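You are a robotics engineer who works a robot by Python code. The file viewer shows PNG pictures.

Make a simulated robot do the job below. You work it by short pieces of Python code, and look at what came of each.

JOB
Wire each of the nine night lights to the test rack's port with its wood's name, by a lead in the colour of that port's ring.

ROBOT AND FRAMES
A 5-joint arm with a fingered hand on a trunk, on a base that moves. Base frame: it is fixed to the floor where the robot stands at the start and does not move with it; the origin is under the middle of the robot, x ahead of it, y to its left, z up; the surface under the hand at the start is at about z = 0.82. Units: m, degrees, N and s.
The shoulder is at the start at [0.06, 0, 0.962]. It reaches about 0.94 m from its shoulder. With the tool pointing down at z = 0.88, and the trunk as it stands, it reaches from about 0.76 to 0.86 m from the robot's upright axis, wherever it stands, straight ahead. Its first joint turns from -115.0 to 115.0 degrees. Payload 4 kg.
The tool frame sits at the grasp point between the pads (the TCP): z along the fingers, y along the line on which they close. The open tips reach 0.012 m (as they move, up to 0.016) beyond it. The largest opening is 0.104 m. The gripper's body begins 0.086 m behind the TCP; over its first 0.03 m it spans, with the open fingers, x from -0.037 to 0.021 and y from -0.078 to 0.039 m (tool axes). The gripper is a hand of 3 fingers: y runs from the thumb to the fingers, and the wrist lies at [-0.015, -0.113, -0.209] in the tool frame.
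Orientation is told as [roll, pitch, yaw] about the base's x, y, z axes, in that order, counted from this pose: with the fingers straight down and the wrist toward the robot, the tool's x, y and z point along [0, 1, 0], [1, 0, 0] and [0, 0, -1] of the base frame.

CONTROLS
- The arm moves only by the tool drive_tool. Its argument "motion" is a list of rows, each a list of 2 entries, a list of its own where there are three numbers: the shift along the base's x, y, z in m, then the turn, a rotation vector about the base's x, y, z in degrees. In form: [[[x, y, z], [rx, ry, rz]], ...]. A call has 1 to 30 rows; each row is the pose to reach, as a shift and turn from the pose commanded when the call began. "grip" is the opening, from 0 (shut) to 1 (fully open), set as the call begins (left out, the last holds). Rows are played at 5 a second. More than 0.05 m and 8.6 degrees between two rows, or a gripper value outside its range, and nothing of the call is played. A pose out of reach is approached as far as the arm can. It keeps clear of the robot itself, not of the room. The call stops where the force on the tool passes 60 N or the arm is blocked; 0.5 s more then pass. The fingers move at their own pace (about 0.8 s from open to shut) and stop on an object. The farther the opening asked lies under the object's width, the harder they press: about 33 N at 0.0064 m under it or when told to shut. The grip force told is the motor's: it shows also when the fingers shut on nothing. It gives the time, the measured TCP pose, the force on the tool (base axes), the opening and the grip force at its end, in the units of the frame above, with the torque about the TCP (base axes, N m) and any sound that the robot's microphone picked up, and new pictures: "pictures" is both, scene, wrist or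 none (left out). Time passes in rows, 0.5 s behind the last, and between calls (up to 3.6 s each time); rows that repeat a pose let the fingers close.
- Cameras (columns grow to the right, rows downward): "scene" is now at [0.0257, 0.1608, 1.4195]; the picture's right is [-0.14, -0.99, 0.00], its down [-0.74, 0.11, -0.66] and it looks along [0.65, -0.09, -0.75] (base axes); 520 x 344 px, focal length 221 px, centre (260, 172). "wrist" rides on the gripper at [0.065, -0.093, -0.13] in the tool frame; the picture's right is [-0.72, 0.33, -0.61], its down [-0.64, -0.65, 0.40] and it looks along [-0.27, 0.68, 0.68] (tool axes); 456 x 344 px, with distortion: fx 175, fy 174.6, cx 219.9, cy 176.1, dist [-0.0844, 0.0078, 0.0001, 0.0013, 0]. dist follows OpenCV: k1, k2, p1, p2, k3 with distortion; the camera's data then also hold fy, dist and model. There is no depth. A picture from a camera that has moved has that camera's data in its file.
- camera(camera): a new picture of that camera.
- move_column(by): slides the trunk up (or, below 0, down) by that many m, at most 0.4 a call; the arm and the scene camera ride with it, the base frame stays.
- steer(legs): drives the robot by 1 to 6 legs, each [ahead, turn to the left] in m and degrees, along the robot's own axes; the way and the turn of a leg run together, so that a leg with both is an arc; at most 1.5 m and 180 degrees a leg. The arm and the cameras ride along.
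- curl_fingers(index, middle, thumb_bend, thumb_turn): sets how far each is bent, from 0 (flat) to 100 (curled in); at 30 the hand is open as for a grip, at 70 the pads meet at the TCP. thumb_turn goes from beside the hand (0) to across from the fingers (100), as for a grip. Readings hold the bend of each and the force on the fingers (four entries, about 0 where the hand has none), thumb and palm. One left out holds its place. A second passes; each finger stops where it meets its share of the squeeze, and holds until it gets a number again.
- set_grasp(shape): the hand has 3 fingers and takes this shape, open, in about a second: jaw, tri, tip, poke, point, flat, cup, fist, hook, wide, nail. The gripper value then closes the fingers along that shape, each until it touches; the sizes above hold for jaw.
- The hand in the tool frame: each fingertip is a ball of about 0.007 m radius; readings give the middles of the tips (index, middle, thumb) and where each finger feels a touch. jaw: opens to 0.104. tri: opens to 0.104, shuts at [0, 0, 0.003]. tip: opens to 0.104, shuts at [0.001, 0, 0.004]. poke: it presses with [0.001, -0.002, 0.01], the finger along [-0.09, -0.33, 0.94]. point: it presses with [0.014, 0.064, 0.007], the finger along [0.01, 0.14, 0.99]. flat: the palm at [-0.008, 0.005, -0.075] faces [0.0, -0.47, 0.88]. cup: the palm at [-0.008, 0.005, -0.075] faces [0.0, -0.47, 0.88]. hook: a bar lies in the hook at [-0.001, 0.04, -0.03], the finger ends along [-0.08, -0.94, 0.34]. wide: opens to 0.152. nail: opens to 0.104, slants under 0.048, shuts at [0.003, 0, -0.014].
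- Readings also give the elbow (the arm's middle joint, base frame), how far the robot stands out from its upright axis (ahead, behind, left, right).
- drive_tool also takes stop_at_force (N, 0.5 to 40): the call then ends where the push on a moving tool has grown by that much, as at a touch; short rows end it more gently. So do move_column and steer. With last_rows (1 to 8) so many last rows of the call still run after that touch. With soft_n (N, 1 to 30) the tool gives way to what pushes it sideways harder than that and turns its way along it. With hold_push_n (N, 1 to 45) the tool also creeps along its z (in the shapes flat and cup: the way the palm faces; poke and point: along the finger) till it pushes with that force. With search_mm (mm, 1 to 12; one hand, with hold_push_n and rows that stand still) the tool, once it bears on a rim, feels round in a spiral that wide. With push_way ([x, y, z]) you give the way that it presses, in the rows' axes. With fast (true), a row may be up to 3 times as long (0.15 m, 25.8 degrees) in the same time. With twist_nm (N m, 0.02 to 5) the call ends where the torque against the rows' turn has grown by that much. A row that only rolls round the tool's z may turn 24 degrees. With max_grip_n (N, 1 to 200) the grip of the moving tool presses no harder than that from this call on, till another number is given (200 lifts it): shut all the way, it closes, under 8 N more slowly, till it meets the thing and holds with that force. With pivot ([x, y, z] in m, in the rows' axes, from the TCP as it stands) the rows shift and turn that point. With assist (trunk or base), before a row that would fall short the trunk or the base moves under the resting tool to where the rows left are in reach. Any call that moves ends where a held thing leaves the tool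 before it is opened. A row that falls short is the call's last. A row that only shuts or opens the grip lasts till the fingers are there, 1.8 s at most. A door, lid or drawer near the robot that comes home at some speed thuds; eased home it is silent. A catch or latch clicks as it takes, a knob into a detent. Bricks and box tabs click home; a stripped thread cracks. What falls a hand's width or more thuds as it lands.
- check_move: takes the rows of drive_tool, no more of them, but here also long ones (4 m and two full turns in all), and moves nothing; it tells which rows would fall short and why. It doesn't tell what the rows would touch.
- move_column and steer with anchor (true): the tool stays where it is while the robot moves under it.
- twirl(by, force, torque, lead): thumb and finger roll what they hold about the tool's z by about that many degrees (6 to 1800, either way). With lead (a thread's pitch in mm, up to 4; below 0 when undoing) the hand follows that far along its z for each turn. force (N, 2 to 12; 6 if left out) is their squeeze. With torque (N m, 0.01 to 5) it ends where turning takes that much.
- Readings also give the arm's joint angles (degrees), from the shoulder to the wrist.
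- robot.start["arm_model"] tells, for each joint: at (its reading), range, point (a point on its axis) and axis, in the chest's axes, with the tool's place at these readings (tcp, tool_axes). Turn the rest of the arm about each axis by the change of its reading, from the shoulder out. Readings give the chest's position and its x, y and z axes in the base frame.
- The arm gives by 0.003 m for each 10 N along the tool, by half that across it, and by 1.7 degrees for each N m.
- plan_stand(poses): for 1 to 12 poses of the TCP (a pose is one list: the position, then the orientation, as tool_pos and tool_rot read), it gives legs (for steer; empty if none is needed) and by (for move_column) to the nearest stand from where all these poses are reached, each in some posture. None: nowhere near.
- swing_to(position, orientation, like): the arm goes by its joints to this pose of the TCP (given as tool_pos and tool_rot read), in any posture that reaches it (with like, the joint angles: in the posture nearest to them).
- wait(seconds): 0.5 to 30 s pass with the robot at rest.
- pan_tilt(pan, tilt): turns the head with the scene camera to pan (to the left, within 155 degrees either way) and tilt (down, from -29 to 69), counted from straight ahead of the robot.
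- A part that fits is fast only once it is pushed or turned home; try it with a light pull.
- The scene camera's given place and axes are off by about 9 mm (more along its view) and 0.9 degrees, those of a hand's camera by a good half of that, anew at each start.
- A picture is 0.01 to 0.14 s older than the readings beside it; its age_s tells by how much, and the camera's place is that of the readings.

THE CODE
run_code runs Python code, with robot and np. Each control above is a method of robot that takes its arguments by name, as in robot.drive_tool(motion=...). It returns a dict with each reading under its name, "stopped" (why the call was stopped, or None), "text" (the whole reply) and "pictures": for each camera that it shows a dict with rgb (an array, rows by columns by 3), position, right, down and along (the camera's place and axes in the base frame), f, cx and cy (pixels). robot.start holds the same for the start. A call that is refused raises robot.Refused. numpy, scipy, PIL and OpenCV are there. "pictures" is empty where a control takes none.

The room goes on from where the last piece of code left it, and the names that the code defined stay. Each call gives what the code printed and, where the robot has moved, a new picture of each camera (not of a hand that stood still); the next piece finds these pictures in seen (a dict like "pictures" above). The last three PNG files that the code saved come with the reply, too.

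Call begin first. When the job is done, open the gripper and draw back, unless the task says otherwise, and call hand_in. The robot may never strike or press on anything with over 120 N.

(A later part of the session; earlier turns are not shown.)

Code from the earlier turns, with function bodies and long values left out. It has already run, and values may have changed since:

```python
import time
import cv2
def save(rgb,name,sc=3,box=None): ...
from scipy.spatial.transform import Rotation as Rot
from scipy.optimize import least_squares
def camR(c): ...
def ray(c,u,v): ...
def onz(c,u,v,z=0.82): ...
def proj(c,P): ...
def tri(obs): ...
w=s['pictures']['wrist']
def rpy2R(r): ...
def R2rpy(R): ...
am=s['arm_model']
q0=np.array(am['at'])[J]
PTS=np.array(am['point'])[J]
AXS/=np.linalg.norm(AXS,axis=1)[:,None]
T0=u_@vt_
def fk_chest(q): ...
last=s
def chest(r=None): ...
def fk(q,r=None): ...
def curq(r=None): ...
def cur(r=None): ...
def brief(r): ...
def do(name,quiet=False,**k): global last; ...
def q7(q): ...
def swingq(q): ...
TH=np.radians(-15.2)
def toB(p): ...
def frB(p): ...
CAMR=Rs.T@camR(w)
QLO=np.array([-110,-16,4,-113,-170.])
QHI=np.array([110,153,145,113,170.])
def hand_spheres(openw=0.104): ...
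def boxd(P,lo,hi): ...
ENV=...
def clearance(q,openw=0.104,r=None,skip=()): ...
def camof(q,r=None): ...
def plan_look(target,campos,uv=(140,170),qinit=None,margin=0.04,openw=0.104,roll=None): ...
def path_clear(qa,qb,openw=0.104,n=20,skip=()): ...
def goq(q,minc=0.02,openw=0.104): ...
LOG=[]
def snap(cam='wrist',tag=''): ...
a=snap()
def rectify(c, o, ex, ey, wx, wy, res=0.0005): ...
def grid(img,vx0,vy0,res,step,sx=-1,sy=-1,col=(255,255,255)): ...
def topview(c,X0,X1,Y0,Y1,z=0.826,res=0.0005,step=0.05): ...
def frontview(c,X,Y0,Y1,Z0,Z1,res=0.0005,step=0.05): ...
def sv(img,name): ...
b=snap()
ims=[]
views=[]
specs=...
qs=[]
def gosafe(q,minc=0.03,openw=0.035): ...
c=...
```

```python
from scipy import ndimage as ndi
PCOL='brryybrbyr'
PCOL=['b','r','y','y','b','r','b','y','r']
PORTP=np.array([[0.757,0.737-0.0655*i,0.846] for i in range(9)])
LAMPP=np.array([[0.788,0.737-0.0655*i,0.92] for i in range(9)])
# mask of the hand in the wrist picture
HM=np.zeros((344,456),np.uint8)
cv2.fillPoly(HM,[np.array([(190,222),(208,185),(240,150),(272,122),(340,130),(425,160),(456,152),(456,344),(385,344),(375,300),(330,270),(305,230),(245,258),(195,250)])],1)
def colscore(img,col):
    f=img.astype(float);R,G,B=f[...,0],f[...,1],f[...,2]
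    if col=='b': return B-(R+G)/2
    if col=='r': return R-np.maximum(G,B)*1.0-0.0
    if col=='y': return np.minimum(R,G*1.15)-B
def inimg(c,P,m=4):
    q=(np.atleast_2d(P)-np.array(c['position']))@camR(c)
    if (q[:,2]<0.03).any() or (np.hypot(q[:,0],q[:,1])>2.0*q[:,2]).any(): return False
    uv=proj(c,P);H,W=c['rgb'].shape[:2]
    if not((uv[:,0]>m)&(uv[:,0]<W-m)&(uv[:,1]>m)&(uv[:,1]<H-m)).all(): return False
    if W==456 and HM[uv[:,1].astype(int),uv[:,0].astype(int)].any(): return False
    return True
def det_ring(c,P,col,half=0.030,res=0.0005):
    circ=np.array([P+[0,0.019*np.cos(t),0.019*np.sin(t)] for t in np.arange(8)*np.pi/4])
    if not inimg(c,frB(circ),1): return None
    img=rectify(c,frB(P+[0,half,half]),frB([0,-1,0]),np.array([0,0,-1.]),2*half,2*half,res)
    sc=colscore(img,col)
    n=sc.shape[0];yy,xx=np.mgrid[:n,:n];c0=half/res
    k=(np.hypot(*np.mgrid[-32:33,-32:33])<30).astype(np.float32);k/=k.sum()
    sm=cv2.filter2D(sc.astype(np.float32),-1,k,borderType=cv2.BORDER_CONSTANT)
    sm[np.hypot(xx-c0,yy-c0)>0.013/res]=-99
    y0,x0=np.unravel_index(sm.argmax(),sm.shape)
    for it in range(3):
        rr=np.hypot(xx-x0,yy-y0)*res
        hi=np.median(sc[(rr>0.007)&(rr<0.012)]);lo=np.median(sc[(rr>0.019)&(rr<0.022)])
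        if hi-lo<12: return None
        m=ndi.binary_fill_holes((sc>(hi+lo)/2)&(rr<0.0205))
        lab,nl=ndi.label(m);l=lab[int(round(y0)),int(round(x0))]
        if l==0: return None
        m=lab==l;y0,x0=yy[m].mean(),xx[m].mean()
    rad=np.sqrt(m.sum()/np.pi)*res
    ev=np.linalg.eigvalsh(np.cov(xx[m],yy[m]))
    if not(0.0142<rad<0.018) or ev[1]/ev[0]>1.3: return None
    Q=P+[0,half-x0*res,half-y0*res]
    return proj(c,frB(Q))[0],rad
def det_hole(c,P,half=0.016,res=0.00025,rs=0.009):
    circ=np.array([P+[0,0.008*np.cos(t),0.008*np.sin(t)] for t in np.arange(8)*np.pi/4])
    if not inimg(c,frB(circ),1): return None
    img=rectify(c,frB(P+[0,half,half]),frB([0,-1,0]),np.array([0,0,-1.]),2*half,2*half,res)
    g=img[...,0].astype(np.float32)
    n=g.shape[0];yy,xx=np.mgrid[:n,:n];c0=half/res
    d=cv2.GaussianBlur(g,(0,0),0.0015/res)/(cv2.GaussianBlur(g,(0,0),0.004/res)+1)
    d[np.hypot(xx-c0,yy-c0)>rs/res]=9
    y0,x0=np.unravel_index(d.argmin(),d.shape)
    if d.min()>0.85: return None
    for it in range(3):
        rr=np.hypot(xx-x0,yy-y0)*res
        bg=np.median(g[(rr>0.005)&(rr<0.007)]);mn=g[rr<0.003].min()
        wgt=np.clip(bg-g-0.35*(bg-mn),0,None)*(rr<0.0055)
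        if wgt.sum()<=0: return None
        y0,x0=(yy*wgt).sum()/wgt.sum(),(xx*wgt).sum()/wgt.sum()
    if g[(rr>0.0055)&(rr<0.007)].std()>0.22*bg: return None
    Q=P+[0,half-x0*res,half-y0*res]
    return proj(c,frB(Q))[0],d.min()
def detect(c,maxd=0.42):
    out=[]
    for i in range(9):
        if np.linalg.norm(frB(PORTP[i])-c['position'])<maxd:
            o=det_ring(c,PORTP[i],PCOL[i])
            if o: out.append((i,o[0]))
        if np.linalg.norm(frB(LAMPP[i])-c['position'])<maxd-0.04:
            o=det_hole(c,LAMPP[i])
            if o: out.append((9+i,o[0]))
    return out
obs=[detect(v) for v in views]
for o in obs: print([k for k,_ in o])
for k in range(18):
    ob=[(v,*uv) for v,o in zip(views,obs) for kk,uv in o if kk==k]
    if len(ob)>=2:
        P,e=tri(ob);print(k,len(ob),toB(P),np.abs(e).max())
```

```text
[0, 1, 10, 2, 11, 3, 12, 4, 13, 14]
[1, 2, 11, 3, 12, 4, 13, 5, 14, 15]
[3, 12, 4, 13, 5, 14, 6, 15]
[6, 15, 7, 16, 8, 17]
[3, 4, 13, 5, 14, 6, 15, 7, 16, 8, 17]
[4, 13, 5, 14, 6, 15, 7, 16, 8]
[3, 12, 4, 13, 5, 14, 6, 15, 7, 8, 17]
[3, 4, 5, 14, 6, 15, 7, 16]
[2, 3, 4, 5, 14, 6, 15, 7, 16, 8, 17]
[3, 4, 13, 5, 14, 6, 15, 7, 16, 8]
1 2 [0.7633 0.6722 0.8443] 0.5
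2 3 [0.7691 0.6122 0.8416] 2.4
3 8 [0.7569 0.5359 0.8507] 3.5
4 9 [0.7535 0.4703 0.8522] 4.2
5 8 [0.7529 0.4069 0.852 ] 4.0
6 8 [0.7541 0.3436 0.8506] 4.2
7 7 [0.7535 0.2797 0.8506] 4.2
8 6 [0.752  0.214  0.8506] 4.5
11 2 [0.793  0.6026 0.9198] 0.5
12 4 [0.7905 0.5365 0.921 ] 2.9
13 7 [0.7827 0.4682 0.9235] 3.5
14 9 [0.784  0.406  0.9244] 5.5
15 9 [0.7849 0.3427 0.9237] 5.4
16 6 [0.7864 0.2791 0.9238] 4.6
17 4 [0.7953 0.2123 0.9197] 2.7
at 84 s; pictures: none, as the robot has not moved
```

```python
def mkcam(pos,R,base=w):
    return dict(position=pos,right=R[:,0],down=R[:,1],along=R[:,2],f=base['f'],fy=base['fy'],cx=base['cx'],cy=base['cy'],dist=base['dist'])
CAMP0=np.array([0.065,-0.093,-0.1305]);CAMR0=CAMR.copy()
def rackpts(x):
    X0,Y0,Z0,yaw,pitch,dX,dY,ZL,pl=x
    Rr=Rot.from_euler('z',yaw).as_matrix()
    P=[np.array([X0,Y0,0])+Rr@np.array([0,(4-i)*pitch,Z0]) for i in range(9)]+[np.array([X0,Y0,0])+Rr@np.array([dX,dY+(4-i)*pl,ZL]) for i in range(9)]
    return np.array(P)
def toolpose(v,mode):
    if mode=='read': return cur(v['state'])
    if mode=='fk': return fk(curq(v['state']),v['state'])[:2]
    if mode=='cam':
        R=camR(v)@CAMR0.T;return v['position']-R@CAMP0,R
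def fit(views,obs,mode,sp=0.001,sr=0.003,verbose=True):
    n=len(views);TP=[toolpose(v,mode) for v in views]
    def res(x):
        P=frB(rackpts(x[6:15]));cR=CAMR0@Rot.from_rotvec(x[3:6]).as_matrix();cp=CAMP0+x[:3]
        out=[]
        for j,(o,(p,R)) in enumerate(zip(obs,TP)):
            d=x[15+6*j:21+6*j];p=p+d[:3];R=Rot.from_rotvec(d[3:]).as_matrix()@R
            c=mkcam(p+R@cp,R@cR)
            out.append((proj(c,P[[k for k,_ in o]])-np.array([uv for _,uv in o])).ravel()/0.25)
        D=x[15:].reshape(n,6)
        return np.r_[np.concatenate(out),(D[:,:3]/sp).ravel(),(D[:,3:]/sr).ravel(),x[:3]/0.006,x[3:6]/0.012]
    x0=np.r_[np.zeros(6),0.757,0.475,0.846,0,0.065,0.03,0,0.92,0.065,np.zeros(6*n)]
    o=least_squares(res,x0,loss='soft_l1',x_scale=0.001)
    m=sum(len(a) for a in obs)*2
    if verbose:
        print(mode,'cost',o.cost,'rms px',np.sqrt(np.mean(o.fun[:m]**2))*0.25,'max',np.abs(o.fun[:m]).max()*0.25)
        print(' he',o.x[:3]*1000,np.degrees(o.x[3:6]),'rack',o.x[6:15])
        D=o.x[15:].reshape(n,6);print(' pose dev mm',D[:,:3].std(0)*1000,'deg',np.degrees(D[:,3:].std(0)))
    return o
for mode in ['read','fk','cam']: o=fit(views,obs,mode)
for v in views: 
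    a_=toolpose(v,'read');b_=toolpose(v,'fk');c_=toolpose(v,'cam')
    print((b_[0]-a_[0])*1000,(c_[0]-a_[0])*1000,np.degrees(Rot.from_matrix(b_[1]@a_[1].T).as_rotvec()),np.degrees(Rot.from_matrix(c_[1]@a_[1].T).as_rotvec()))
```

```text
read cost 10.325592181327742 rms px 0.0642631273266139 max 0.21601488559926452
 he [-4.3299  0.346   1.2218] [-0.3319 -0.4598  0.4106] rack [ 0.7541  0.4689  0.8525 -0.0233  0.0641  0.0327 -0.      0.9241  0.0641]
 pose dev mm [0.4771 0.4075 0.3542] deg [0.0574 0.04   0.0533]
fk cost 8.215155253518079 rms px 0.0628792767533588 max 0.22425564217888905
 he [-3.726   0.137   1.5588] [-0.4049 -0.4671  0.4086] rack [ 0.7529  0.4686  0.8538 -0.0247  0.0639  0.0326 -0.      0.9253  0.0639]
 pose dev mm [0.1674 0.3821 0.2595] deg [0.0316 0.0354 0.0346]
cam cost 12.774252288047933 rms px 0.06390278774480385 max 0.21111850738978433
 he [-3.6741  1.8837  2.6792] [-0.3736 -0.3793  0.2261] rack [ 0.7558  0.4703  0.8516 -0.0237  0.0639  0.0325 -0.0001  0.9231  0.0639]
 pose dev mm [0.53   0.4998 0.8583] deg [0.062  0.0333 0.0368]
[-0.364   0.1836  1.4658] [ 1.3769 -0.5867  1.6537] [-0.0391 -0.1151  0.0369] [ 0.0998  0.0065 -0.0383]
[-1.3475  0.9849  1.1997] [ 0.3458  0.7047 -0.5403] [ 0.018   0.0318 -0.1241] [ 0.1126  0.1208 -0.156 ]
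[-0.7379  0.2434  1.5366] [ 0.9674 -1.0565  0.4595] [-0.0391  0.0393 -0.0456] [ 0.0324  0.0831 -0.1744]
[-0.9682  1.4871  0.2772] [1.7704 1.2905 0.7578] [-0.0702  0.0302 -0.0029] [-0.0605  0.0955 -0.1612]
[-1.3798  0.4672  1.2297] [-0.1112 -0.5001 -0.0388] [-0.1361 -0.0018  0.0294] [0.0358 0.1297 0.0361]
[-1.4654  1.7888  2.685 ] [-0.8783  1.524  -1.1896] [ 0.0228 -0.0395  0.0572] [ 0.2286  0.1448 -0.0043]
[-0.0268  0.3901  1.7927] [ 2.2882  1.4704 -0.6858] [-0.011  -0.1008 -0.0468] [ 0.1683 -0.0475  0.0448]
[ 0.0751 -0.0873  1.0361] [ 2.5137  1.2147 -1.2272] [-0.0373 -0.0488 -0.0253] [ 0.0954 -0.1486 -0.0221]
[-1.6445 -0.1023  0.8516] [0.6342 0.4842 0.3547] [ 0.028   0.0737 -0.2039] [ 0.026  -0.0948 -0.3668]
[-1.5491  0.3024  0.7012] [ 0.2654  1.4862 -0.449 ] [ 0.0635  0.05   -0.0452] [ 0.242   0.0116 -0.1529]
at 84 s; pictures: none, as the robot has not moved
```

```python
# tool pose estimate: mean of reading and FK (FK offset removed)
offs=np.mean([toolpose(v,'read')[1].T@(toolpose(v,'read')[0]-toolpose(v,'fk')[0]) for v in views],0)
offw=np.mean([(toolpose(v,'read')[0]-toolpose(v,'fk')[0]) for v in views],0)
print(offs,offw)
def est(r=None):
    r=r or last
    p,R=cur(r);p2,R2,_=fk(curq(r),r)
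    hd=np.radians(r['robot x, y, heading'][2]);p2=p2+Rot.from_euler('z',hd).as_matrix()@offw
    return (p+p2)/2,Rot.from_matrix([R,R2]).mean().as_matrix()
_tp=toolpose
def toolpose(v,mode):
    if mode=='est': return est(v['state'])
    return _tp(v,mode)
o=fit(views,obs,'est',sp=0.0005,sr=0.001)
CAMP=CAMP0+o.x[:3];CAMR=CAMR0@Rot.from_rotvec(o.x[3:6]).as_matrix()
Pw=frB(rackpts(o.x[6:15]))
TH=TH+o.x[9];RB=Rot.from_euler('z',TH).as_matrix()
PB=toB(Pw);PORTP=PB[:9].copy();LAMPP=PB[9:].copy();print(np.degrees(TH),PORTP[[0,8]],LAMPP[[0,8]])
def recal(c):
    p,R=est(c['state']);c=dict(c);c.update(mkcam(p+R@CAMP,R@CAMR));c['tp']=p;c['tR']=R;return c
def wsnap():
    c=recal(snap());LOG[-1]=c;return c
views=[recal(v) for v in views];b=recal(b);a=recal(a)
def segscore(rgb,col):
    f=cv2.GaussianBlur(np.asarray(rgb).astype(np.float32),(0,0),0.3);R,G,B=f[...,0],f[...,1],f[...,2]
    if col=='y': return np.clip(((1-(B+3)/(R+3))-0.52)/0.2,0,1)*np.clip((G/(R+1)-0.5)/0.12,0,1)
    if col=='r': return np.clip(((R-G)/(R+3)-0.25)/0.3,0,1)*np.clip((B/(G+1)-0.6)/0.2,0,1)
    if col=='b': return np.clip(((B-R)/(B+8)-0.0)/0.45,0,1)*np.clip((B-G)/(B+8)/0.25,0,1)
_K=np.array([[w['f'],0,w['cx']],[0,w['fy'],w['cy']],[0,0,1.]])
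_uv=np.stack(np.meshgrid(np.arange(456.),np.arange(344.)),-1).reshape(-1,1,2)
_p=cv2.undistortPointsIter(_uv,_K,np.array(w['dist'],float),None,None,(3,50,1e-9))[:,0]
WDIR=np.c_[_p,np.ones(len(_p))];WDIR/=np.linalg.norm(WDIR,axis=1)[:,None];WDIR=WDIR.reshape(344,456,3)
DIM=dict(L=0.026,W=0.012,H=0.012,pin=0.009,pr=0.0028,rl=0.010)
def sd_plug(P,D=None,cable=0.008):
    D=D or DIM;r=0.0012
    q=np.abs(P)-np.array([D['L']/2-r,D['W']/2-r,D['H']/2-r])
    box=np.linalg.norm(np.maximum(q,0),axis=-1)+np.minimum(q.max(-1),0)-r
    x=-P[...,0]-D['L']/2;rr=np.hypot(P[...,1],P[...,2])
    rad=np.where(x<D['rl'],0.004-0.0015*np.clip(x/D['rl'],0,1),0.0018)
    rel=np.maximum(np.maximum(rr-rad,-x-0.002),x-D['rl']-cable)
    return np.minimum(box,rel)
def sd_pin(P,D=None):
    D=D or DIM
    x=np.clip(P[...,0],D['L']/2,D['L']/2+D['pin']-D['pr']*0.8)
    return np.sqrt((P[...,0]-x)**2+P[...,1]**2+P[...,2]**2)-D['pr']
def plug_pix(c,pc,Rp,pad=0.006):
    D=DIM
    cs=np.array([[x,y,z] for x in (-D['L']/2-D['rl']-0.002,D['L']/2+pad) for y in (-0.006-pad,0.006+pad) for z in (-0.006-pad*.5,0.006+pad*.5)])
    uv=proj(c,cs@Rp.T+pc);m=np.zeros((344,456),np.uint8)
    cv2.fillConvexPoly(m,cv2.convexHull(np.clip(uv,-2000,2000).astype(np.int32)),1)
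    return m>0
TS=np.linspace(-0.026,0.026,66)
def render(c,dirs,pc,Rp,D=None,blur=0.45):
    o=(np.array(c['position'])-pc)@Rp;d=dirs@(camR(c).T@Rp)
    t0=-(d@o)
    P=o+d[:,None,:]*(t0[:,None]+TS[None,:])[...,None]
    sig=blur*t0/175/np.maximum(1,1/dirs[:,2]**1.0)
    sb=sd_plug(P,D);sp=sd_pin(P,D)
    mb=sb.min(1);mp=sp.min(1)
    S=1/(1+np.exp(np.clip(mb/sig,-30,30)))
    # pin in front hides the body
    tb=np.where((sb<0).any(1),(sb<0).argmax(1),sb.argmin(1));tp=np.where((sp<0).any(1),(sp<0).argmax(1),sp.argmin(1))
    return S*(1-(tp<tb)/(1+np.exp(np.clip(mp/sig,-30,30))))
def plugR(yaw,pitch=0,roll=0): return RB@Rot.from_euler('ZYX',[yaw,pitch,roll]).as_matrix()
def draw_plug(img,c,pc,Rp,off,sc,col=(255,255,255)):
    D=DIM
    cs=np.array([[x,y,z] for x in (-D['L']/2,D['L']/2) for y in (-D['W']/2,D['W']/2) for z in (-D['H']/2,D['H']/2)]+[[D['L']/2,0,0],[D['L']/2+D['pin'],0,0],[-D['L']/2,0,0],[-D['L']/2-D['rl'],0,0]])
    uv=((proj(c,cs@Rp.T+pc)-off+0.5)*sc-0.5)*16
    for i,j in [(0,1),(0,2),(1,3),(2,3),(4,5),(4,6),(5,7),(6,7),(0,4),(1,5),(2,6),(3,7),(8,9),(10,11)]:
        cv2.line(img,tuple(uv[i].astype(int)),tuple(uv[j].astype(int)),col,1,cv2.LINE_AA,4)
def crop(c,center,half=40,sc=5):
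    u,v=np.round(center).astype(int);pad=300
    im=cv2.copyMakeBorder(np.asarray(c['rgb']),pad,pad,pad,pad,cv2.BORDER_CONSTANT)
    u=int(np.clip(u,-200,650));v=int(np.clip(v,-200,540))
    im=im[v-half+pad:v+half+pad,u-half+pad:u+half+pad]
    return cv2.resize(im,None,fx=sc,fy=sc,interpolation=cv2.INTER_CUBIC),np.array([u-half,v-half])
def show_plug(c,pc,Rp,half=40,sc=5):
    im,off=crop(c,proj(c,pc)[0],half,sc);draw_plug(im,c,pc,Rp,off,sc);return im
sv(np.hstack([topview(b,0.42,0.62,0.0,0.36,res=0.0005,step=0.02),topview(views[8],0.42,0.62,0.0,0.36,res=0.0005,step=0.02)]),'a.png')
sv(np.hstack([(segscore(views[8]['rgb'],k)*255).astype(np.uint8) for k in 'yrb']),'b.png')
```

```text
[0.0007 0.0002 0.0014] [ 0.0009 -0.0006 -0.0013]
est cost 13.30808555630109 rms px 0.07173478129998442 max 0.25004398165742714
 he [-4.097   0.2221  1.3298] [-0.3562 -0.4706  0.3993] rack [ 0.754   0.4686  0.8525 -0.0233  0.064   0.0327  0.      0.9241  0.064 ]
 pose dev mm [0.2382 0.3282 0.2447] deg [0.0246 0.0113 0.0159]
-16.535906496497432 [[0.7429 0.742  0.8525]
 [0.7429 0.2301 0.8525]] [[0.7756 0.7421 0.9241]
 [0.7756 0.2301 0.9241]]
at 84 s; pictures: a.png, b.png
```

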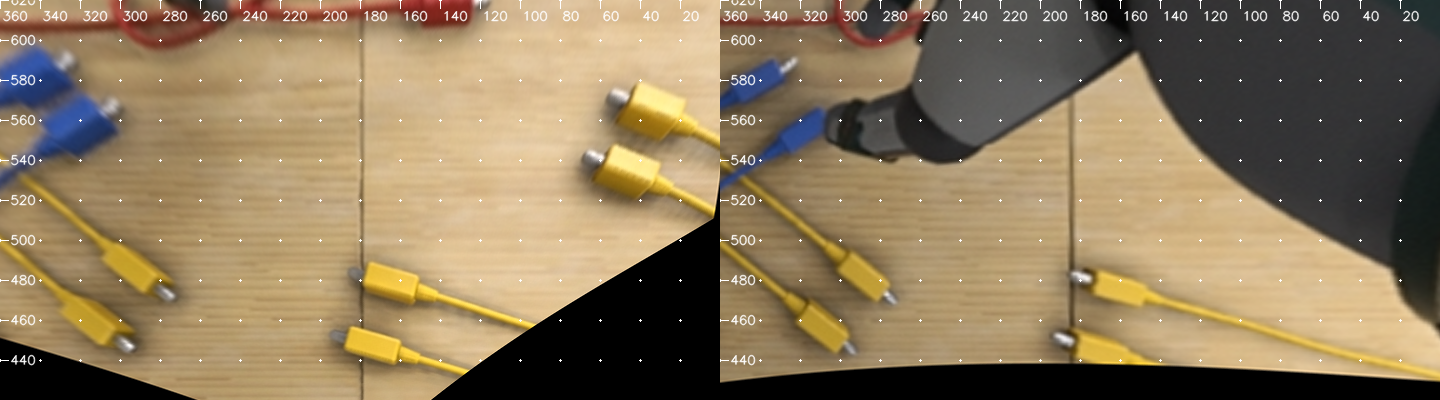

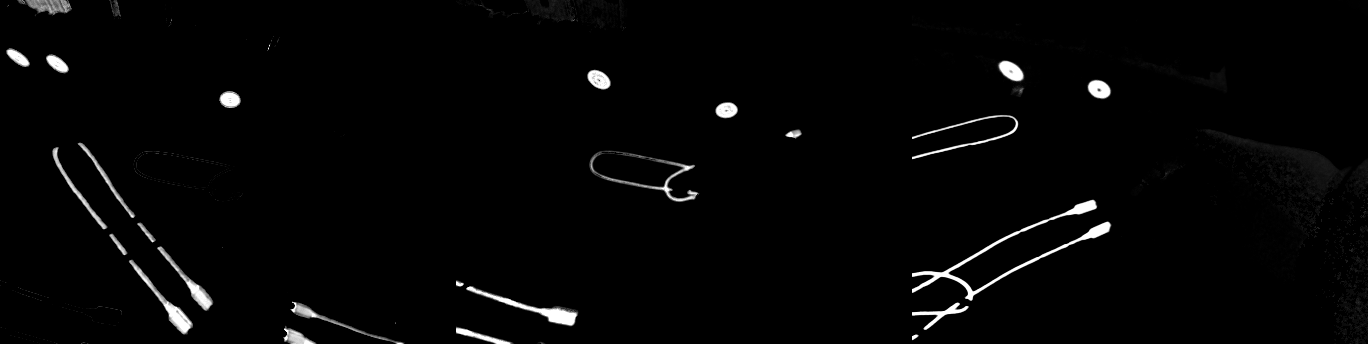

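```python
def rawscore(rgb,col):
    f=np.asarray(rgb).astype(np.float32);R,G,B=f[...,0],f[...,1],f[...,2];S=R+G+B+20
    if col=='y': return ((R+G)/2-B)/S
    if col=='r': return (R-G*1.0-0.4*np.maximum(G-B,0))/S
    if col=='b': return (B-R)/S
def prep(c,col,pc,Rp,mask=None,pad=0.006):
    m=plug_pix(c,pc,Rp,pad)&((HM==0) if mask is None else mask)
    if m.sum()<40: return None
    dirs=WDIR[m];raw=rawscore(c['rgb'],col)[m]
    S=render(c,dirs,pc,Rp)
    if (S>0.5).sum()<10: return None
    fg=np.percentile(raw[S>0.5],55);bg=np.percentile(raw[S<0.5],55)
    if fg-bg<0.03: fg=np.percentile(raw,88);bg=np.percentile(raw,40)
    return dirs,np.clip(((raw-bg)/(fg-bg)-0.2)/0.6,0,1)
ZP=0.826
def fit_table(cs,col,X,Y,yaw,freez=False,iters=2,z=None):
    x=np.array([X,Y,np.radians(yaw),ZP if z is None else z])
    for it in range(iters):
        pr=[(c,prep(c,col,frB([x[0],x[1],x[3]]),plugR(x[2]),pad=0.008 if it==0 else 0.005)) for c in cs];pr=[(c,p) for c,p in pr if p]
        z0=x[3]
        def res(y):
            return np.r_[np.concatenate([render(c,p[0],frB([y[0],y[1],y[3]]),plugR(y[2]),blur=(1.0 if it==0 else 0.4))-p[1] for c,p in pr]),(y[3]-z0)*(10 if freez else 1e5)]
        o=least_squares(res,x,x_scale=[.001,.001,.05,.001],diff_step=None,max_nfev=25);x=o.x
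    return x,np.sqrt(np.mean(o.fun**2))
t=time.time()
items=[('y',0.466,0.302,-133,[b,views[3],views[8]]),('y',0.490,0.289,-133,[b,views[3],views[8]]),('y',0.479,0.164,75,[b,views[8]]),('b',0.582,0.342,-62,[views[2],views[3],views[7],views[8]]),('b',0.556,0.321,-62,[views[2],views[3],views[7]])]
items[0]=('y',0.459,0.311,-133,[b,views[3],views[8]]);items[1]=('y',0.485,0.289,-133,[b,views[3],views[8]])
fits=[]
for col,X,Y,yaw,cs in items:
    x,e=fit_table(cs,col,X,Y,yaw,freez=True);fits.append(x);print(x[[0,1,3]],np.degrees(x[2]),e)
print(time.time()-t)
prs=[[(c,prep(c,it[0],frB([x[0],x[1],x[3]]),plugR(x[2]),pad=0.005)) for c in it[4]] for it,x in zip(items,fits)]
def res(y):
    D=dict(DIM,L=y[0],W=y[1],H=y[2]);out=[]
    for k,pr in enumerate(prs):
        x=y[4+3*k:7+3*k]
        for c,p in pr:
            if p: out.append(render(c,p[0],frB([x[0],x[1],y[3]]),plugR(x[2]),D,blur=0.4)-p[1])
    return np.concatenate(out)
y0=np.r_[0.026,0.012,0.012,0.826,np.concatenate([x[:3] for x in fits])]
o=least_squares(res,y0,x_scale=np.r_[[.001]*4,[.001,.001,.05]*5],max_nfev=10);print(o.x,np.sqrt(np.mean(o.fun**2)))
DIM.update(L=o.x[0],W=o.x[1],H=o.x[2])
tiles=[show_plug(c,frB([o.x[4+3*k],o.x[5+3*k],o.x[3]]),plugR(o.x[6+3*k]),35,4) for k,it in enumerate(items) for c in it[4]]
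sv(np.vstack([np.hstack(tiles[i*5:i*5+5]) for i in range(3)]),'a.png')
```

```text
[0.4589 0.3102 0.8267] -128.5826670760418 0.09957653705215369
[0.4841 0.2903 0.8268] -129.3517230969595 0.11150712667311045
[0.477  0.1641 0.8281] 74.32515419285261 0.09143760214670656
[0.5791 0.3407 0.8261] -60.529281191597725 0.10280683825150831
[0.5545 0.3175 0.8267] -57.595438899192594 0.09434255361004329
54.19794464111328
[ 0.0258  0.0121  0.0101  0.8271  0.4588  0.3099 -2.2466  0.484   0.29   -2.2585  0.4773  0.1643  1.2966  0.5788  0.3404 -1.0591  0.5546  0.3175 -0.9953] 0.09174330419649865
at 84 s; pictures: a.png
```

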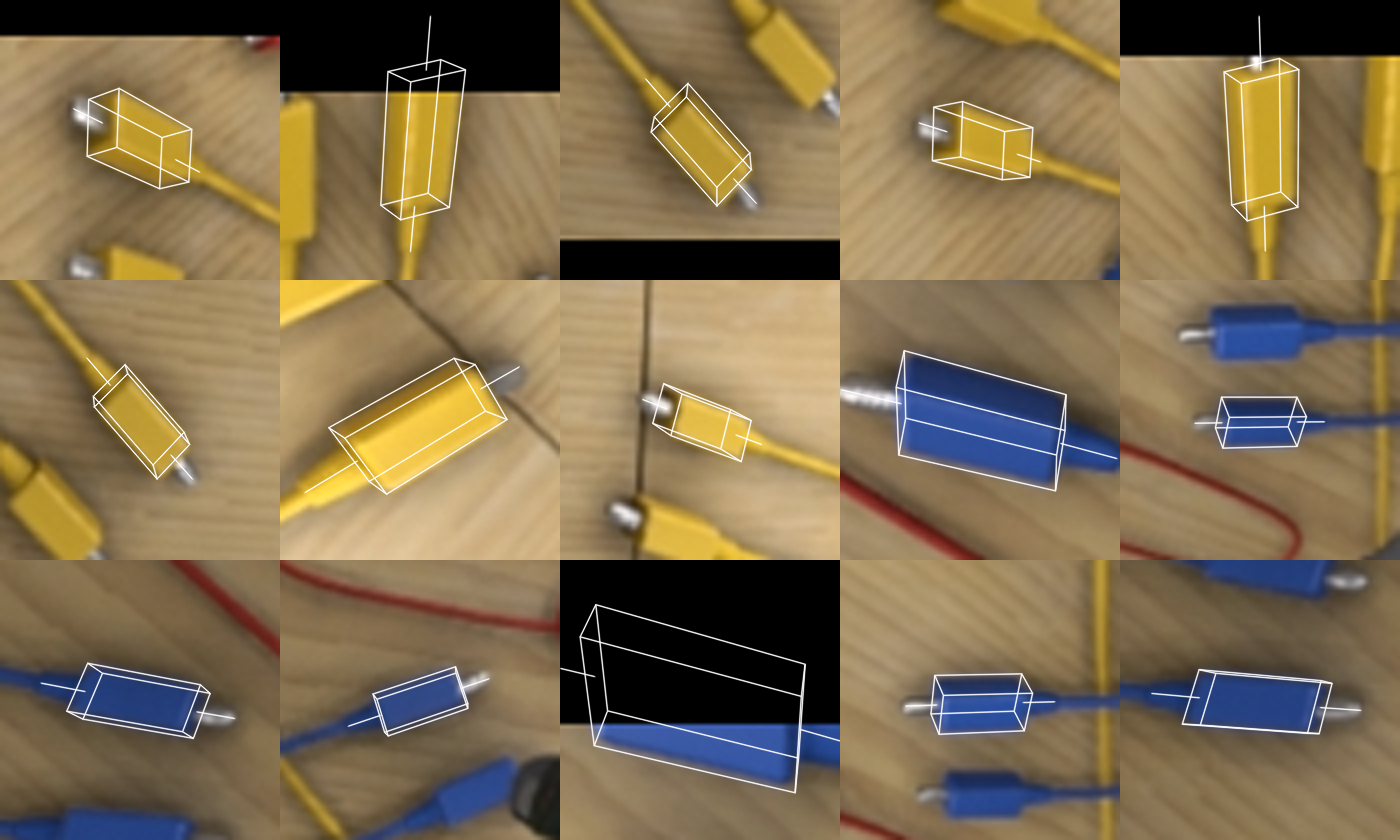

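```python
DIM.update(L=0.026,W=0.012,H=0.010,pin=0.0095,pr=0.00275);ZP=0.827;ZT=0.822
ENV.update(table=([0.305,-2,0.0],[1.0,0.82,ZT]),left=([-2,0.80,0],[2,2,3]),back=([0.88,-3,0],[2,2,3]),
         rack=([0.7429,0.185,0.82],[0.9,0.79,0.906]),lamps=([0.7756,0.20,0.9],[0.9,0.77,1.10]),sill=([0.81,-2,0.90],[1,0.12,1.0]))
def _ring(x,r,n=10): return [[x,r*np.cos(t),r*np.sin(t)] for t in np.arange(n)*2*np.pi/n]
def parts():
    L,W,H=DIM['L']/2,DIM['W']/2,DIM['H']/2;e=0.0007
    body=[[sx*(L-a_),sy*(W-b_),sz*(H-c_)] for sx in(-1,1) for sy in(-1,1) for sz in(-1,1) for a_,b_,c_ in((0,e,e),(e,0,e),(e,e,0))]
    return dict(body=np.array(body),rel=np.array(_ring(-L,0.004)+_ring(-L-0.010,0.0026)),cab=np.array(_ring(-L-0.009,0.0018)+_ring(-L-0.022,0.0018)),
                pin=np.array(_ring(L,0.00275)+_ring(L+0.008,0.00275)+_ring(L+0.0095,0.0015)))
PARTS=parts()
def render(c,dirs,pc,Rp,D=None,blur=0.45):
    cR=camR(c);o=np.array(c['position']);d0=(pc-o)@cR;dist=np.linalg.norm(d0);d0/=dist
    e1=np.cross(d0,[0,1,0.]);e1/=np.linalg.norm(e1);e2=np.cross(d0,e1);B=np.stack([e1,e2,d0],1)
    q=dirs@B;xy=q[:,:2]/q[:,2:]
    sd={}
    for k,V in PARTS.items():
        v=((V@Rp.T+pc-o)@cR)@B;v=v[:,:2]/v[:,2:]
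        h=v[cv2.convexHull((v*1000).astype(np.float32),returnPoints=False).ravel()]
        e=np.roll(h,-1,0)-h;n=np.c_[e[:,1],-e[:,0]];n/=np.linalg.norm(n,axis=1)[:,None]+1e-15
        if n[0]@(h.mean(0)-h[0])>0: n=-n
        sd[k]=(xy@n.T-(n*h).sum(1)).max(1)
    sig=blur/175*d0[2]
    sg=lambda x:1/(1+np.exp(np.clip(x/sig,-30,30)))
    S=sg(np.minimum(np.minimum(sd['body'],sd['rel']),sd['cab']))
    if ((o-pc)@Rp)[0]>DIM['L']/2: S=S*(1-sg(sd['pin']))
    return S
t=time.time();print(fit_table([b,views[8]],'y',0.479,0.164,75),time.time()-t)
# ---- IK
SH=PTS[1].copy()
L1=np.linalg.norm(PTS[2]-PTS[1]);L2=np.linalg.norm(PTS[3]-PTS[2])
_ang=lambda v:np.degrees(np.arctan2(np.hypot(v[0],v[1]),v[2]))
O1=_ang(PTS[2]-PTS[1])-q0[1];O2=_ang(PTS[3]-PTS[2])-q0[1]-q0[2]
AX=T0.T@AXS[4];WR=T0.T@(PTS[3]-np.array(am['tcp']))
N0=T0.T@AXS[3]
def to_chest(p,R,r=None):
    cp,cR=chest(r);hd=np.radians((r or last)['robot x, y, heading'][2])
    return cR.T@(p-cp)-offw,cR.T@R
def cons(p,R):
    p,R=to_chest(p,R);W=p+R@WR-SH;n=np.array([-W[1],W[0],0])/np.hypot(W[0],W[1]);return float(n@R@AX)
def ik(p,R,ref=None):
    p,R=to_chest(p,R);W=p+R@WR-SH;rr=np.hypot(W[0],W[1]);e=np.array([W[0],W[1],0])/rr;n=np.array([-e[1],e[0],0])
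    q1=-np.degrees(np.arctan2(W[1],W[0]));D=np.hypot(rr,W[2])
    if D>L1+L2-0.002: return None
    al=np.degrees(np.arctan2(rr,W[2]));a1=al-np.degrees(np.arccos((L1**2+D**2-L2**2)/(2*L1*D)));a2=al+np.degrees(np.arccos((L2**2+D**2-L1**2)/(2*L2*D)))
    q2=a1-O1;q3=a2-O2-q2;a=R@AX;pa=np.degrees(np.arctan2(a@e,a[2]))
    if pa<-30: pa+=360
    q4=pa-q2-q3+(q0[1]+q0[2]+q0[3]-_ang(AXS[4]))
    m=R@N0;q5=q0[4]+np.degrees(np.arctan2(np.cross(n,m)@a,n@m));q5=(q5+180)%360-180
    return np.array([q1,q2,q3,q4,q5])
def qok(q): return q is not None and (q>=QLO).all() and (q<=QHI).all()
def fkw(q):
    p,R,_=fk(q);return p+chest()[1]@offw,R
for q in qs[:3]: print(q,ik(*fkw(q)),cons(*fkw(q)))
from scipy.optimize import brentq
TIP=np.array([0.0,-0.0005,0.0033])
def graspR(yaw,beta,phi=0,var=1):
    u=RB@np.array([np.cos(np.radians(yaw)),np.sin(np.radians(yaw)),0]);Zv=np.array([0,0,1.]);b_=np.radians(beta)
    z=np.sin(b_)*u-np.cos(b_)*Zv;x=var*(np.cos(b_)*u+np.sin(b_)*Zv);y=np.cross(z,x)
    return Rot.from_rotvec(u*np.radians(phi)).as_matrix()@np.stack([x,y,z],1)
def roots(f,lo,hi,n=60):
    xs=np.linspace(lo,hi,n);v=[f(x) for x in xs]
    return [brentq(f,xs[i],xs[i+1]) for i in range(n-1) if v[i]*v[i+1]<0]
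def grasps(X,Y,yaw,phi=0,z=None,vars=(1,-1)):
    P=frB([X,Y,ZT+0.0075 if z is None else z]);out=[]
    for var in vars:
        f=lambda be:(lambda R:cons(P-R@TIP,R))(graspR(yaw,be,phi,var))
        for be in roots(f,-60,60):
            R=graspR(yaw,be,phi,var);p=P-R@TIP;q=ik(p,R)
            out.append(dict(var=var,beta=be,phi=phi,p=p,R=R,q=q,ok=qok(q)))
    return out
for phi in (-10,0,10):
  for g in grasps(0.4773,0.1643,74.3,phi): print(phi,g['var'],round(g['beta'],1),g['q'],g['ok'])
```

```text
(array([0.4773, 0.1643, 1.2954, 0.827 ]), np.float64(0.09546215852380992)) 0.652099609375
[-11.2964  24.8556 103.4381 -25.415  -90.6325] [-11.3133  24.8531 103.4405 -25.4105 -90.622 ] -0.0001310256878329512
[ -3.1331  22.1605  96.8946  -2.0291 -42.194 ] [ -3.1433  22.1605  96.898   -2.0265 -42.1837] 2.7277608958173912e-05
[ 0.0734 32.5522 81.3718 37.1282 13.6307] [ 0.0665 32.5493 81.3884 37.1211 13.6381] 0.00016650254774462314
-10 1 31.6 [  1.7426   8.2344 148.7954 -32.5949  38.7298] False
-10 -1 -29.9 [  -7.8567   43.7056   78.6295   95.8086 -127.4303] True
0 1 26.3 [  1.7724   6.0476 142.2237 -12.5431  39.3992] True
0 -1 -39.4 [  -7.8855   54.4444   65.5056  111.9644 -126.215 ] True
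10 1 19.9 [  1.7425   7.4177 133.7123   6.4356  38.7268] True
10 -1 -46.5 [  -7.8566   64.0059   54.0466  126.0476 -127.4346] False
at 84 s; pictures: none, as the robot has not moved
```

```python
from scipy.spatial.transform import Slerp
CMD=None
def base_pose():
    p,R=est()
    if CMD is not None and np.linalg.norm(CMD[0]-p)<0.004 and np.degrees(Rot.from_matrix(CMD[1]@R.T).magnitude())<1.5: return CMD
    return p,R
def run_poses(poses,quiet=False,base=None,**k):
    global CMD
    r=None
    while len(poses):
        chunk,poses=poses[:30],poses[30:]
        p0,R0_=base if base is not None else base_pose();base=None
        rows=[[[float(x) for x in p-p0],[float(x) for x in Rot.from_matrix(R@R0_.T).as_rotvec(degrees=True)]] for p,R in chunk]
        r=do('drive_tool',motion=rows,quiet=True,**k)
        CMD=chunk[-1]
        if r['stopped'] or 'hold_push_n' in k or 'soft_n' in k:
            CMD=None
            if r['stopped']: break
    if not quiet or r['stopped']: brief(r)
    return r
def swingq(q,quiet=True):
    global CMD
    p,R=fkw(q)
    r=do('swing_to',quiet=quiet,position=[float(x) for x in p],orientation=[float(x) for x in R2rpy(R)],like=[float(x) for x in q7(q)])
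    CMD=(p,R) if not r['stopped'] else None
    if r['stopped']: brief(r)
    return r
def ease(n):
    t=np.arange(1,n+1)/n
    return t if n<4 else 0.5*t+0.5*(1-np.cos(np.pi*t))/2
def moveq(q,step=0.03,astep=6,**k):
    qa=ik(*base_pose());ts=np.linspace(0,1,15);ps=[fkw(qa+(q-qa)*t) for t in ts]
    L=sum(np.linalg.norm(ps[i+1][0]-ps[i][0]) for i in range(14));A=sum(np.degrees(Rot.from_matrix(ps[i+1][1]@ps[i][1].T).magnitude()) for i in range(14))
    n=int(np.ceil(max(L/step,A/astep,1)*1.3))
    return run_poses([fkw(qa+(q-qa)*t) for t in ease(n)],**k)
def shift(d,step=0.01,hold=0,**k):
    p,R=base_pose();d=frB(d);n=int(max(1,np.ceil(np.linalg.norm(d)/step)))
    return run_poses([(p+d*t,R) for t in np.arange(1,n+1)/n]+[(p+d,R)]*hold,**k)
def grip(g,n=5,**k):
    return run_poses([base_pose()]*n,grip=g,**k)
def rest(t=0.5): return do('wait',seconds=t,quiet=True)
def cmderr():
    p,R=est()
    if CMD is not None: print('cmd err mm',toB(p-CMD[0])*1000,'deg',toB(Rot.from_matrix(R@CMD[1].T).as_rotvec(degrees=True)))
g=grasps(0.4773,0.1643,74.3,0,vars=(1,))[0]
qh=ik(g['p']+[0,0,0.04],g['R']);print(qh,clearance(qh,0.02))
gosafe([0,5,125,10,39]);gosafe(qh)
grip(0.2);rest();cmderr()
c=wsnap()
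x,e=fit_table([c],'y',0.4773,0.1643,74.3);print(x,np.degrees(x[2]),e)
sv(show_plug(c,frB([x[0],x[1],ZP]),plugR(x[2]),70,6),'a.png')
```

```text
[  1.7732  -0.3955 140.4878  -4.3641  39.3986] {'table': 0.03609430669508574, 'left': 0.5810879805279965, 'back': 0.36407839204921266, 'rack': 0.22940769458400417, 'lamps': 0.26409055520495, 'sill': 0.2956280215212123}
t 88.2 pos [0.5041, 0.0207, 0.8731] rot [26.2, -0.1, -32.1] F [-0.2, 0.0, -0.5] w 0.0191 gf 0.0 q [  1.8  -0.3 140.4  -4.3  39.3] stopped None
cmd err mm [0.1154 0.1274 0.1959] deg [-0.1071 -0.0138  0.087 ]
Traceback (most recent call last):
  File "code20", line 51, in <module>
    x,e=fit_table([c],'y',0.4773,0.1643,74.3);print(x,np.degrees(x[2]),e)
        ~~~~~~~~~^^^^^^^^^^^^^^^^^^^^^^^^^^^^
  File "code18", line 24, in fit_table
    o=least_squares(res,x,x_scale=[.001,.001,.05,.001],diff_step=None,max_nfev=25);x=o.x
  File "code18", line 23, in res
    return np.r_[np.concatenate([render(c,p[0],frB([y[0],y[1],y[3]]),plugR(y[2]),blur=(1.0 if it==0 else 0.4))-p[1] for c,p in pr]),(y[3]-z0)*(10 if freez else 1e5)]
                 ~~~~~~~~~~~~~~^^^^^^^^^^^^^^^^^^^^^^^^^^^^^^^^^^^^^^^^^^^^^^^^^^^^^^^^^^^^^^^^^^^^^^^^^^^^^^^^^^^^^^^^^^^^^^^^^^^^
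ValueError: need at least one array to concatenate
at 89 s; pictures: scene, wrist
```

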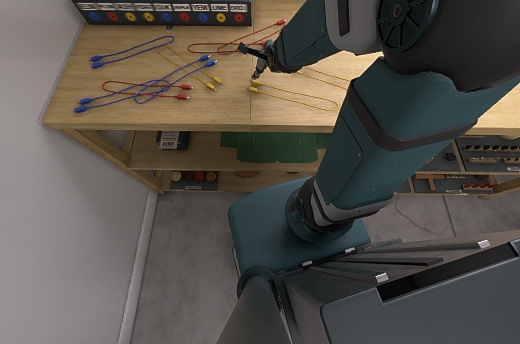

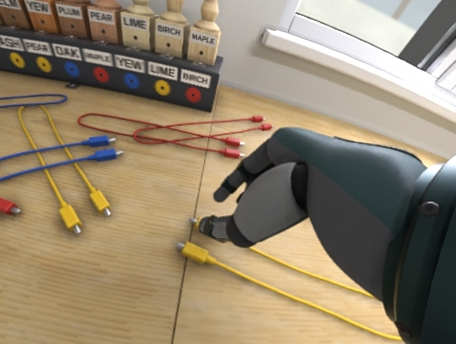

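```python
x,e=fit_table([c],'y',0.446,0.173,75);print(x,np.degrees(x[2]),e)
print(fit_table([b,views[8]],'y',0.446,0.173,75))
shift([0,0,-0.034],step=0.01)
r=shift([0,0,-0.010],step=0.002,stop_at_force=3)
print(r['text'])
p,R=est();print(toB(p+R@TIP))
c=wsnap();sv(show_plug(c,frB([0.4773,0.1643,ZP]),plugR(np.radians(74.3)),60,7),'a.png')
```

```text
[0.446  0.1732 1.2862 0.827 ] 73.692088061337 0.09015617455474037
(array([0.4469, 0.1731, 1.2896, 0.827 ]), np.float64(0.09574562018139865))
t 89.9 pos [0.5035, 0.0204, 0.8377] rot [26.3, 0.1, -32.2] F [-0.9, 0.2, -1.0] w 0.0191 gf 0.1 q [  1.8   5.  142.  -11.3  39.2] stopped None
t 91.5 pos [0.5037, 0.0197, 0.8332] rot [26.2, 0.0, -32.1] F [-0.1, 0.1, 1.0] w 0.0193 gf 0.0 q [  1.7   6.  142.1 -12.4  39.3] stopped stopped in row 5: the force on the tool changed by as much as was asked; the commanded pose now lies on the row's line, as far along as the tool got
t: 91.5
tool_pos: [0.5037, 0.0197, 0.8332]
tool_rot: [26.2, 0.0, -32.1]
ft_force: [-0.1, 0.1, 1.0]
ft_torque: [-0.01, 0.02, -0.01]
width: 0.0193
grip_force: 0.0
shape: tip
bend: [61.0, 93.0, 62.0, 100.0]
finger forces: [0.0, 0.0, 0.0, 0.0, 0.9, 0.0]
fingertips: [[0.0002, 0.0175, 0.0031], [-0.0098, -0.0045, -0.0466], [-0.0003, -0.0186, 0.0032]]
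touch: [-, -, [-0.0058, -0.0197, 0.0126]]
joint angles: [1.7, 6.0, 0.0, 142.1, 0.0, -12.4, 39.3]
elbow: [0.1339, -0.0016, 1.2973]
joints allow a turn about the tool's z of: [0.0, 0.0]
trunk travel left (down, up): [-0.475, 0.515]
robot x, y, heading: [0.0024, -0.0041, 0.0]
stands out: [0.539, 0.286, 0.326, 0.326]
chest position: [-0.0007, 0.0006, 0.9629]
chest axes: [[1.0, 0.0, 0.0], [0.0, 1.0, -0.0001], [0.0, 0.0001, 1.0]]
head pan, tilt: [-15.0, 68.8]
stopped in row 5: the force on the tool changed by as much as was asked; the commanded pose now lies on the row's line, as far along as the tool got
[0.4774 0.1644 0.8302]
at 92 s; pictures: scene, wrist, a.png
```

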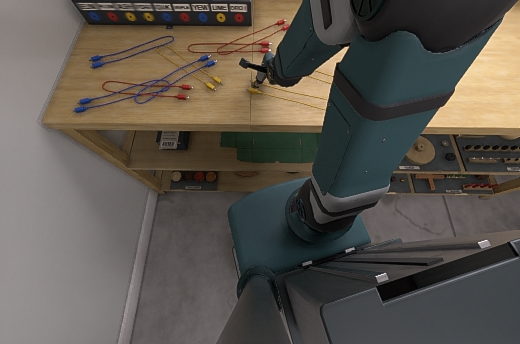

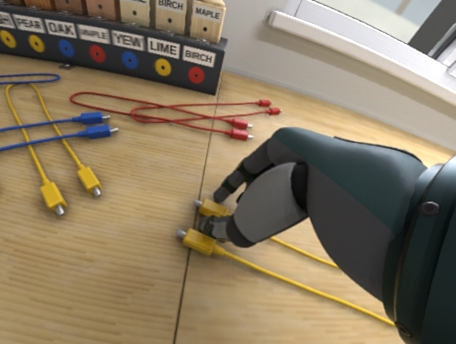

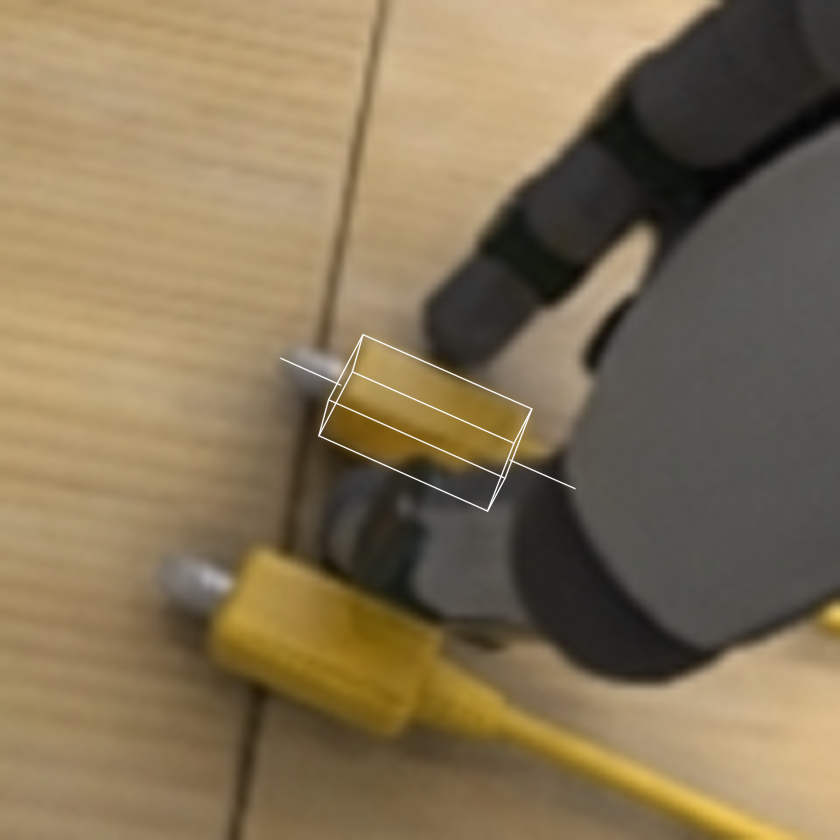

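```python
def fing(r=None):
    r=r or last
    print('  w',r['width'],'gf',r['grip_force'],'ff',r['finger forces'],'tips',r['fingertips'][0],r['fingertips'][2],'touch',r.get('touch'),'F',toB(r['ft_force']).round(1),r.get('sound',''))
r=grip(0.0,n=6,max_grip_n=15);fing()
c=wsnap();t1=show_plug(c,frB([0.4773,0.1643,ZP]),plugR(np.radians(74.3)),45,7)
p,R=est();print(toB(p+R@TIP))
ph=R.T@(frB([0.4773,0.1643,ZP])-p);Rh=R.T@plugR(np.radians(74.3))
shift([0,0,0.04],step=0.006);rest();fing()
c=wsnap();p,R=est();t2=show_plug(c,p+R@ph,R@Rh,45,7)
sv(np.hstack([t1,t2]),'a.png');print(ph)
```

```text
t 93.5 pos [0.5037, 0.0195, 0.833] rot [26.2, 0.0, -32.1] F [-0.3, 0.0, 0.2] w 0.008 gf 6.4 q [  1.8   6.  142.1 -12.4  39.3] stopped None
  w 0.008 gf 6.4 ff [6.4, 0.0, 0.1, 0.0, 6.5, 0.0] tips [0.0008, 0.0095, 0.0041] [0.0003, -0.0123, 0.0035] touch [[0.0009, 0.0056, 0.0032], None, [-0.0005, -0.0069, 0.0031]] F [-0.3 -0.1  0.2] 
[0.4775 0.164  0.8301]
t 95.3 pos [0.5047, 0.0199, 0.8726] rot [26.2, 0.0, -32.1] F [0.2, 0.0, 0.5] w 0.008 gf 6.8 q [  1.8  -0.4 140.4  -4.3  39.3] stopped None
  w 0.008 gf 6.7 ff [6.5, 0.0, 0.0, 0.1, 6.5, 0.0] tips [0.0008, 0.0095, 0.0041] [0.0003, -0.0123, 0.0035] touch [[0.0014, 0.0046, 0.0042], None, [0.0009, -0.0072, 0.0031]] F [0.3 0.5 0.4] 
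[-0.0011 -0.0008  0.0062]
at 96 s; pictures: scene, wrist, a.png
```

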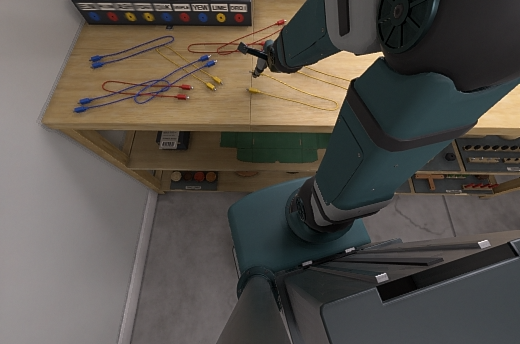

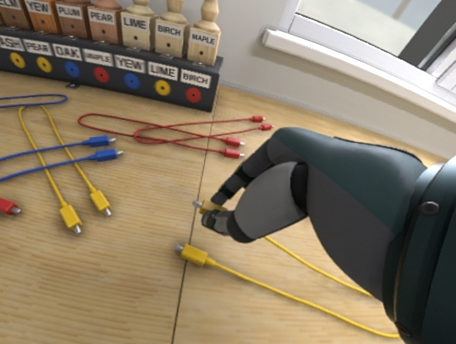

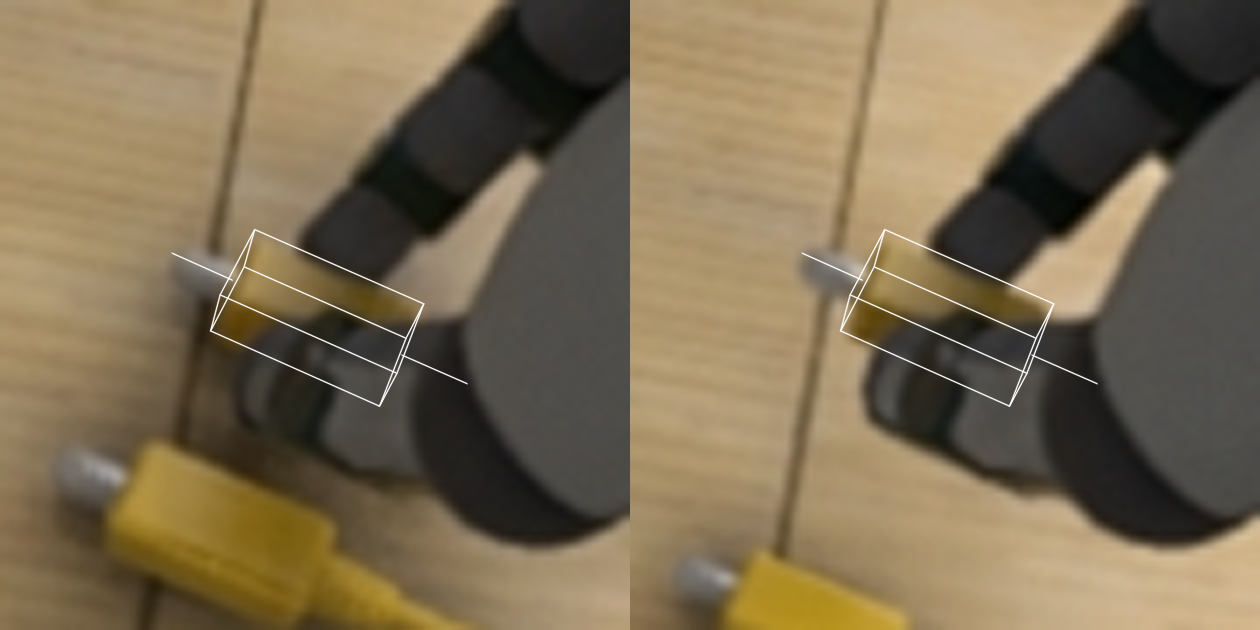

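```python
shift([0,0,-0.028],step=0.007)
tiles=[]
for mg in (25,200):
    r=grip(0.0,n=8,max_grip_n=mg,quiet=True);fing()
    c=wsnap();p,R=est();tiles.append(show_plug(c,p+R@ph,R@Rh,45,7))
print(r['text'])
sv(np.hstack(tiles),'a.png')
```

```text
t 97.3 pos [0.5035, 0.0207, 0.8457] rot [26.2, 0.0, -32.1] F [-0.1, -1.5, -0.1] w 0.0081 gf 6.9 q [  1.8   3.9 141.8  -9.9  39.2] stopped None
  w 0.0073 gf 11.1 ff [10.4, 0.0, 0.0, 0.1, 10.3, 0.0] tips [0.0008, 0.0095, 0.0041] [0.0016, -0.0115, 0.0027] touch [[0.001, 0.0058, 0.004], None, [0.0015, -0.0059, 0.0026]] F [-0.3 -0.4 -0.1] 
  w 0.0067 gf 14.7 ff [13.4, 0.1, 0.0, 0.1, 13.5, 0.1] tips [0.0008, 0.0095, 0.0041] [0.0016, -0.0115, 0.0027] touch [[0.0015, 0.0054, 0.004], None, [0.0006, -0.0064, 0.0036]] F [-0.1  0.2  0. ] 
t: 100.7
tool_pos: [0.5035, 0.0209, 0.8456]
tool_rot: [26.2, 0.0, -32.1]
ft_force: [0.0, 0.2, 0.0]
mean force: [-0.03, -0.2, -0.06]
ft_torque: [-0.01, 0.02, 0.0]
width: 0.0067
grip_force: 14.7
shape: tip
bend: [67.0, 100.0, 67.0, 100.0]
finger forces: [13.4, 0.1, 0.0, 0.1, 13.5, 0.1]
fingertips: [[0.0008, 0.0095, 0.0041], [-0.0079, -0.0017, -0.0585], [0.0016, -0.0115, 0.0027]]
touch: [[0.0015, 0.0054, 0.004], -, [0.0006, -0.0064, 0.0036]]
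joint angles: [1.8, 3.9, 0.0, 141.8, 0.0, -10.0, 39.2]
elbow: [0.1208, -0.0003, 1.2986]
joints allow a turn about the tool's z of: [0.0, 0.0]
trunk travel left (down, up): [-0.475, 0.515]
robot x, y, heading: [0.0024, -0.0041, 0.0]
stands out: [0.533, 0.286, 0.326, 0.326]
chest position: [-0.0007, 0.0006, 0.9629]
chest axes: [[1.0, 0.0, 0.0], [0.0, 1.0, -0.0001], [0.0, 0.0001, 1.0]]
head pan, tilt: [-15.0, 68.8]
at 101 s; pictures: scene, wrist, a.png
```

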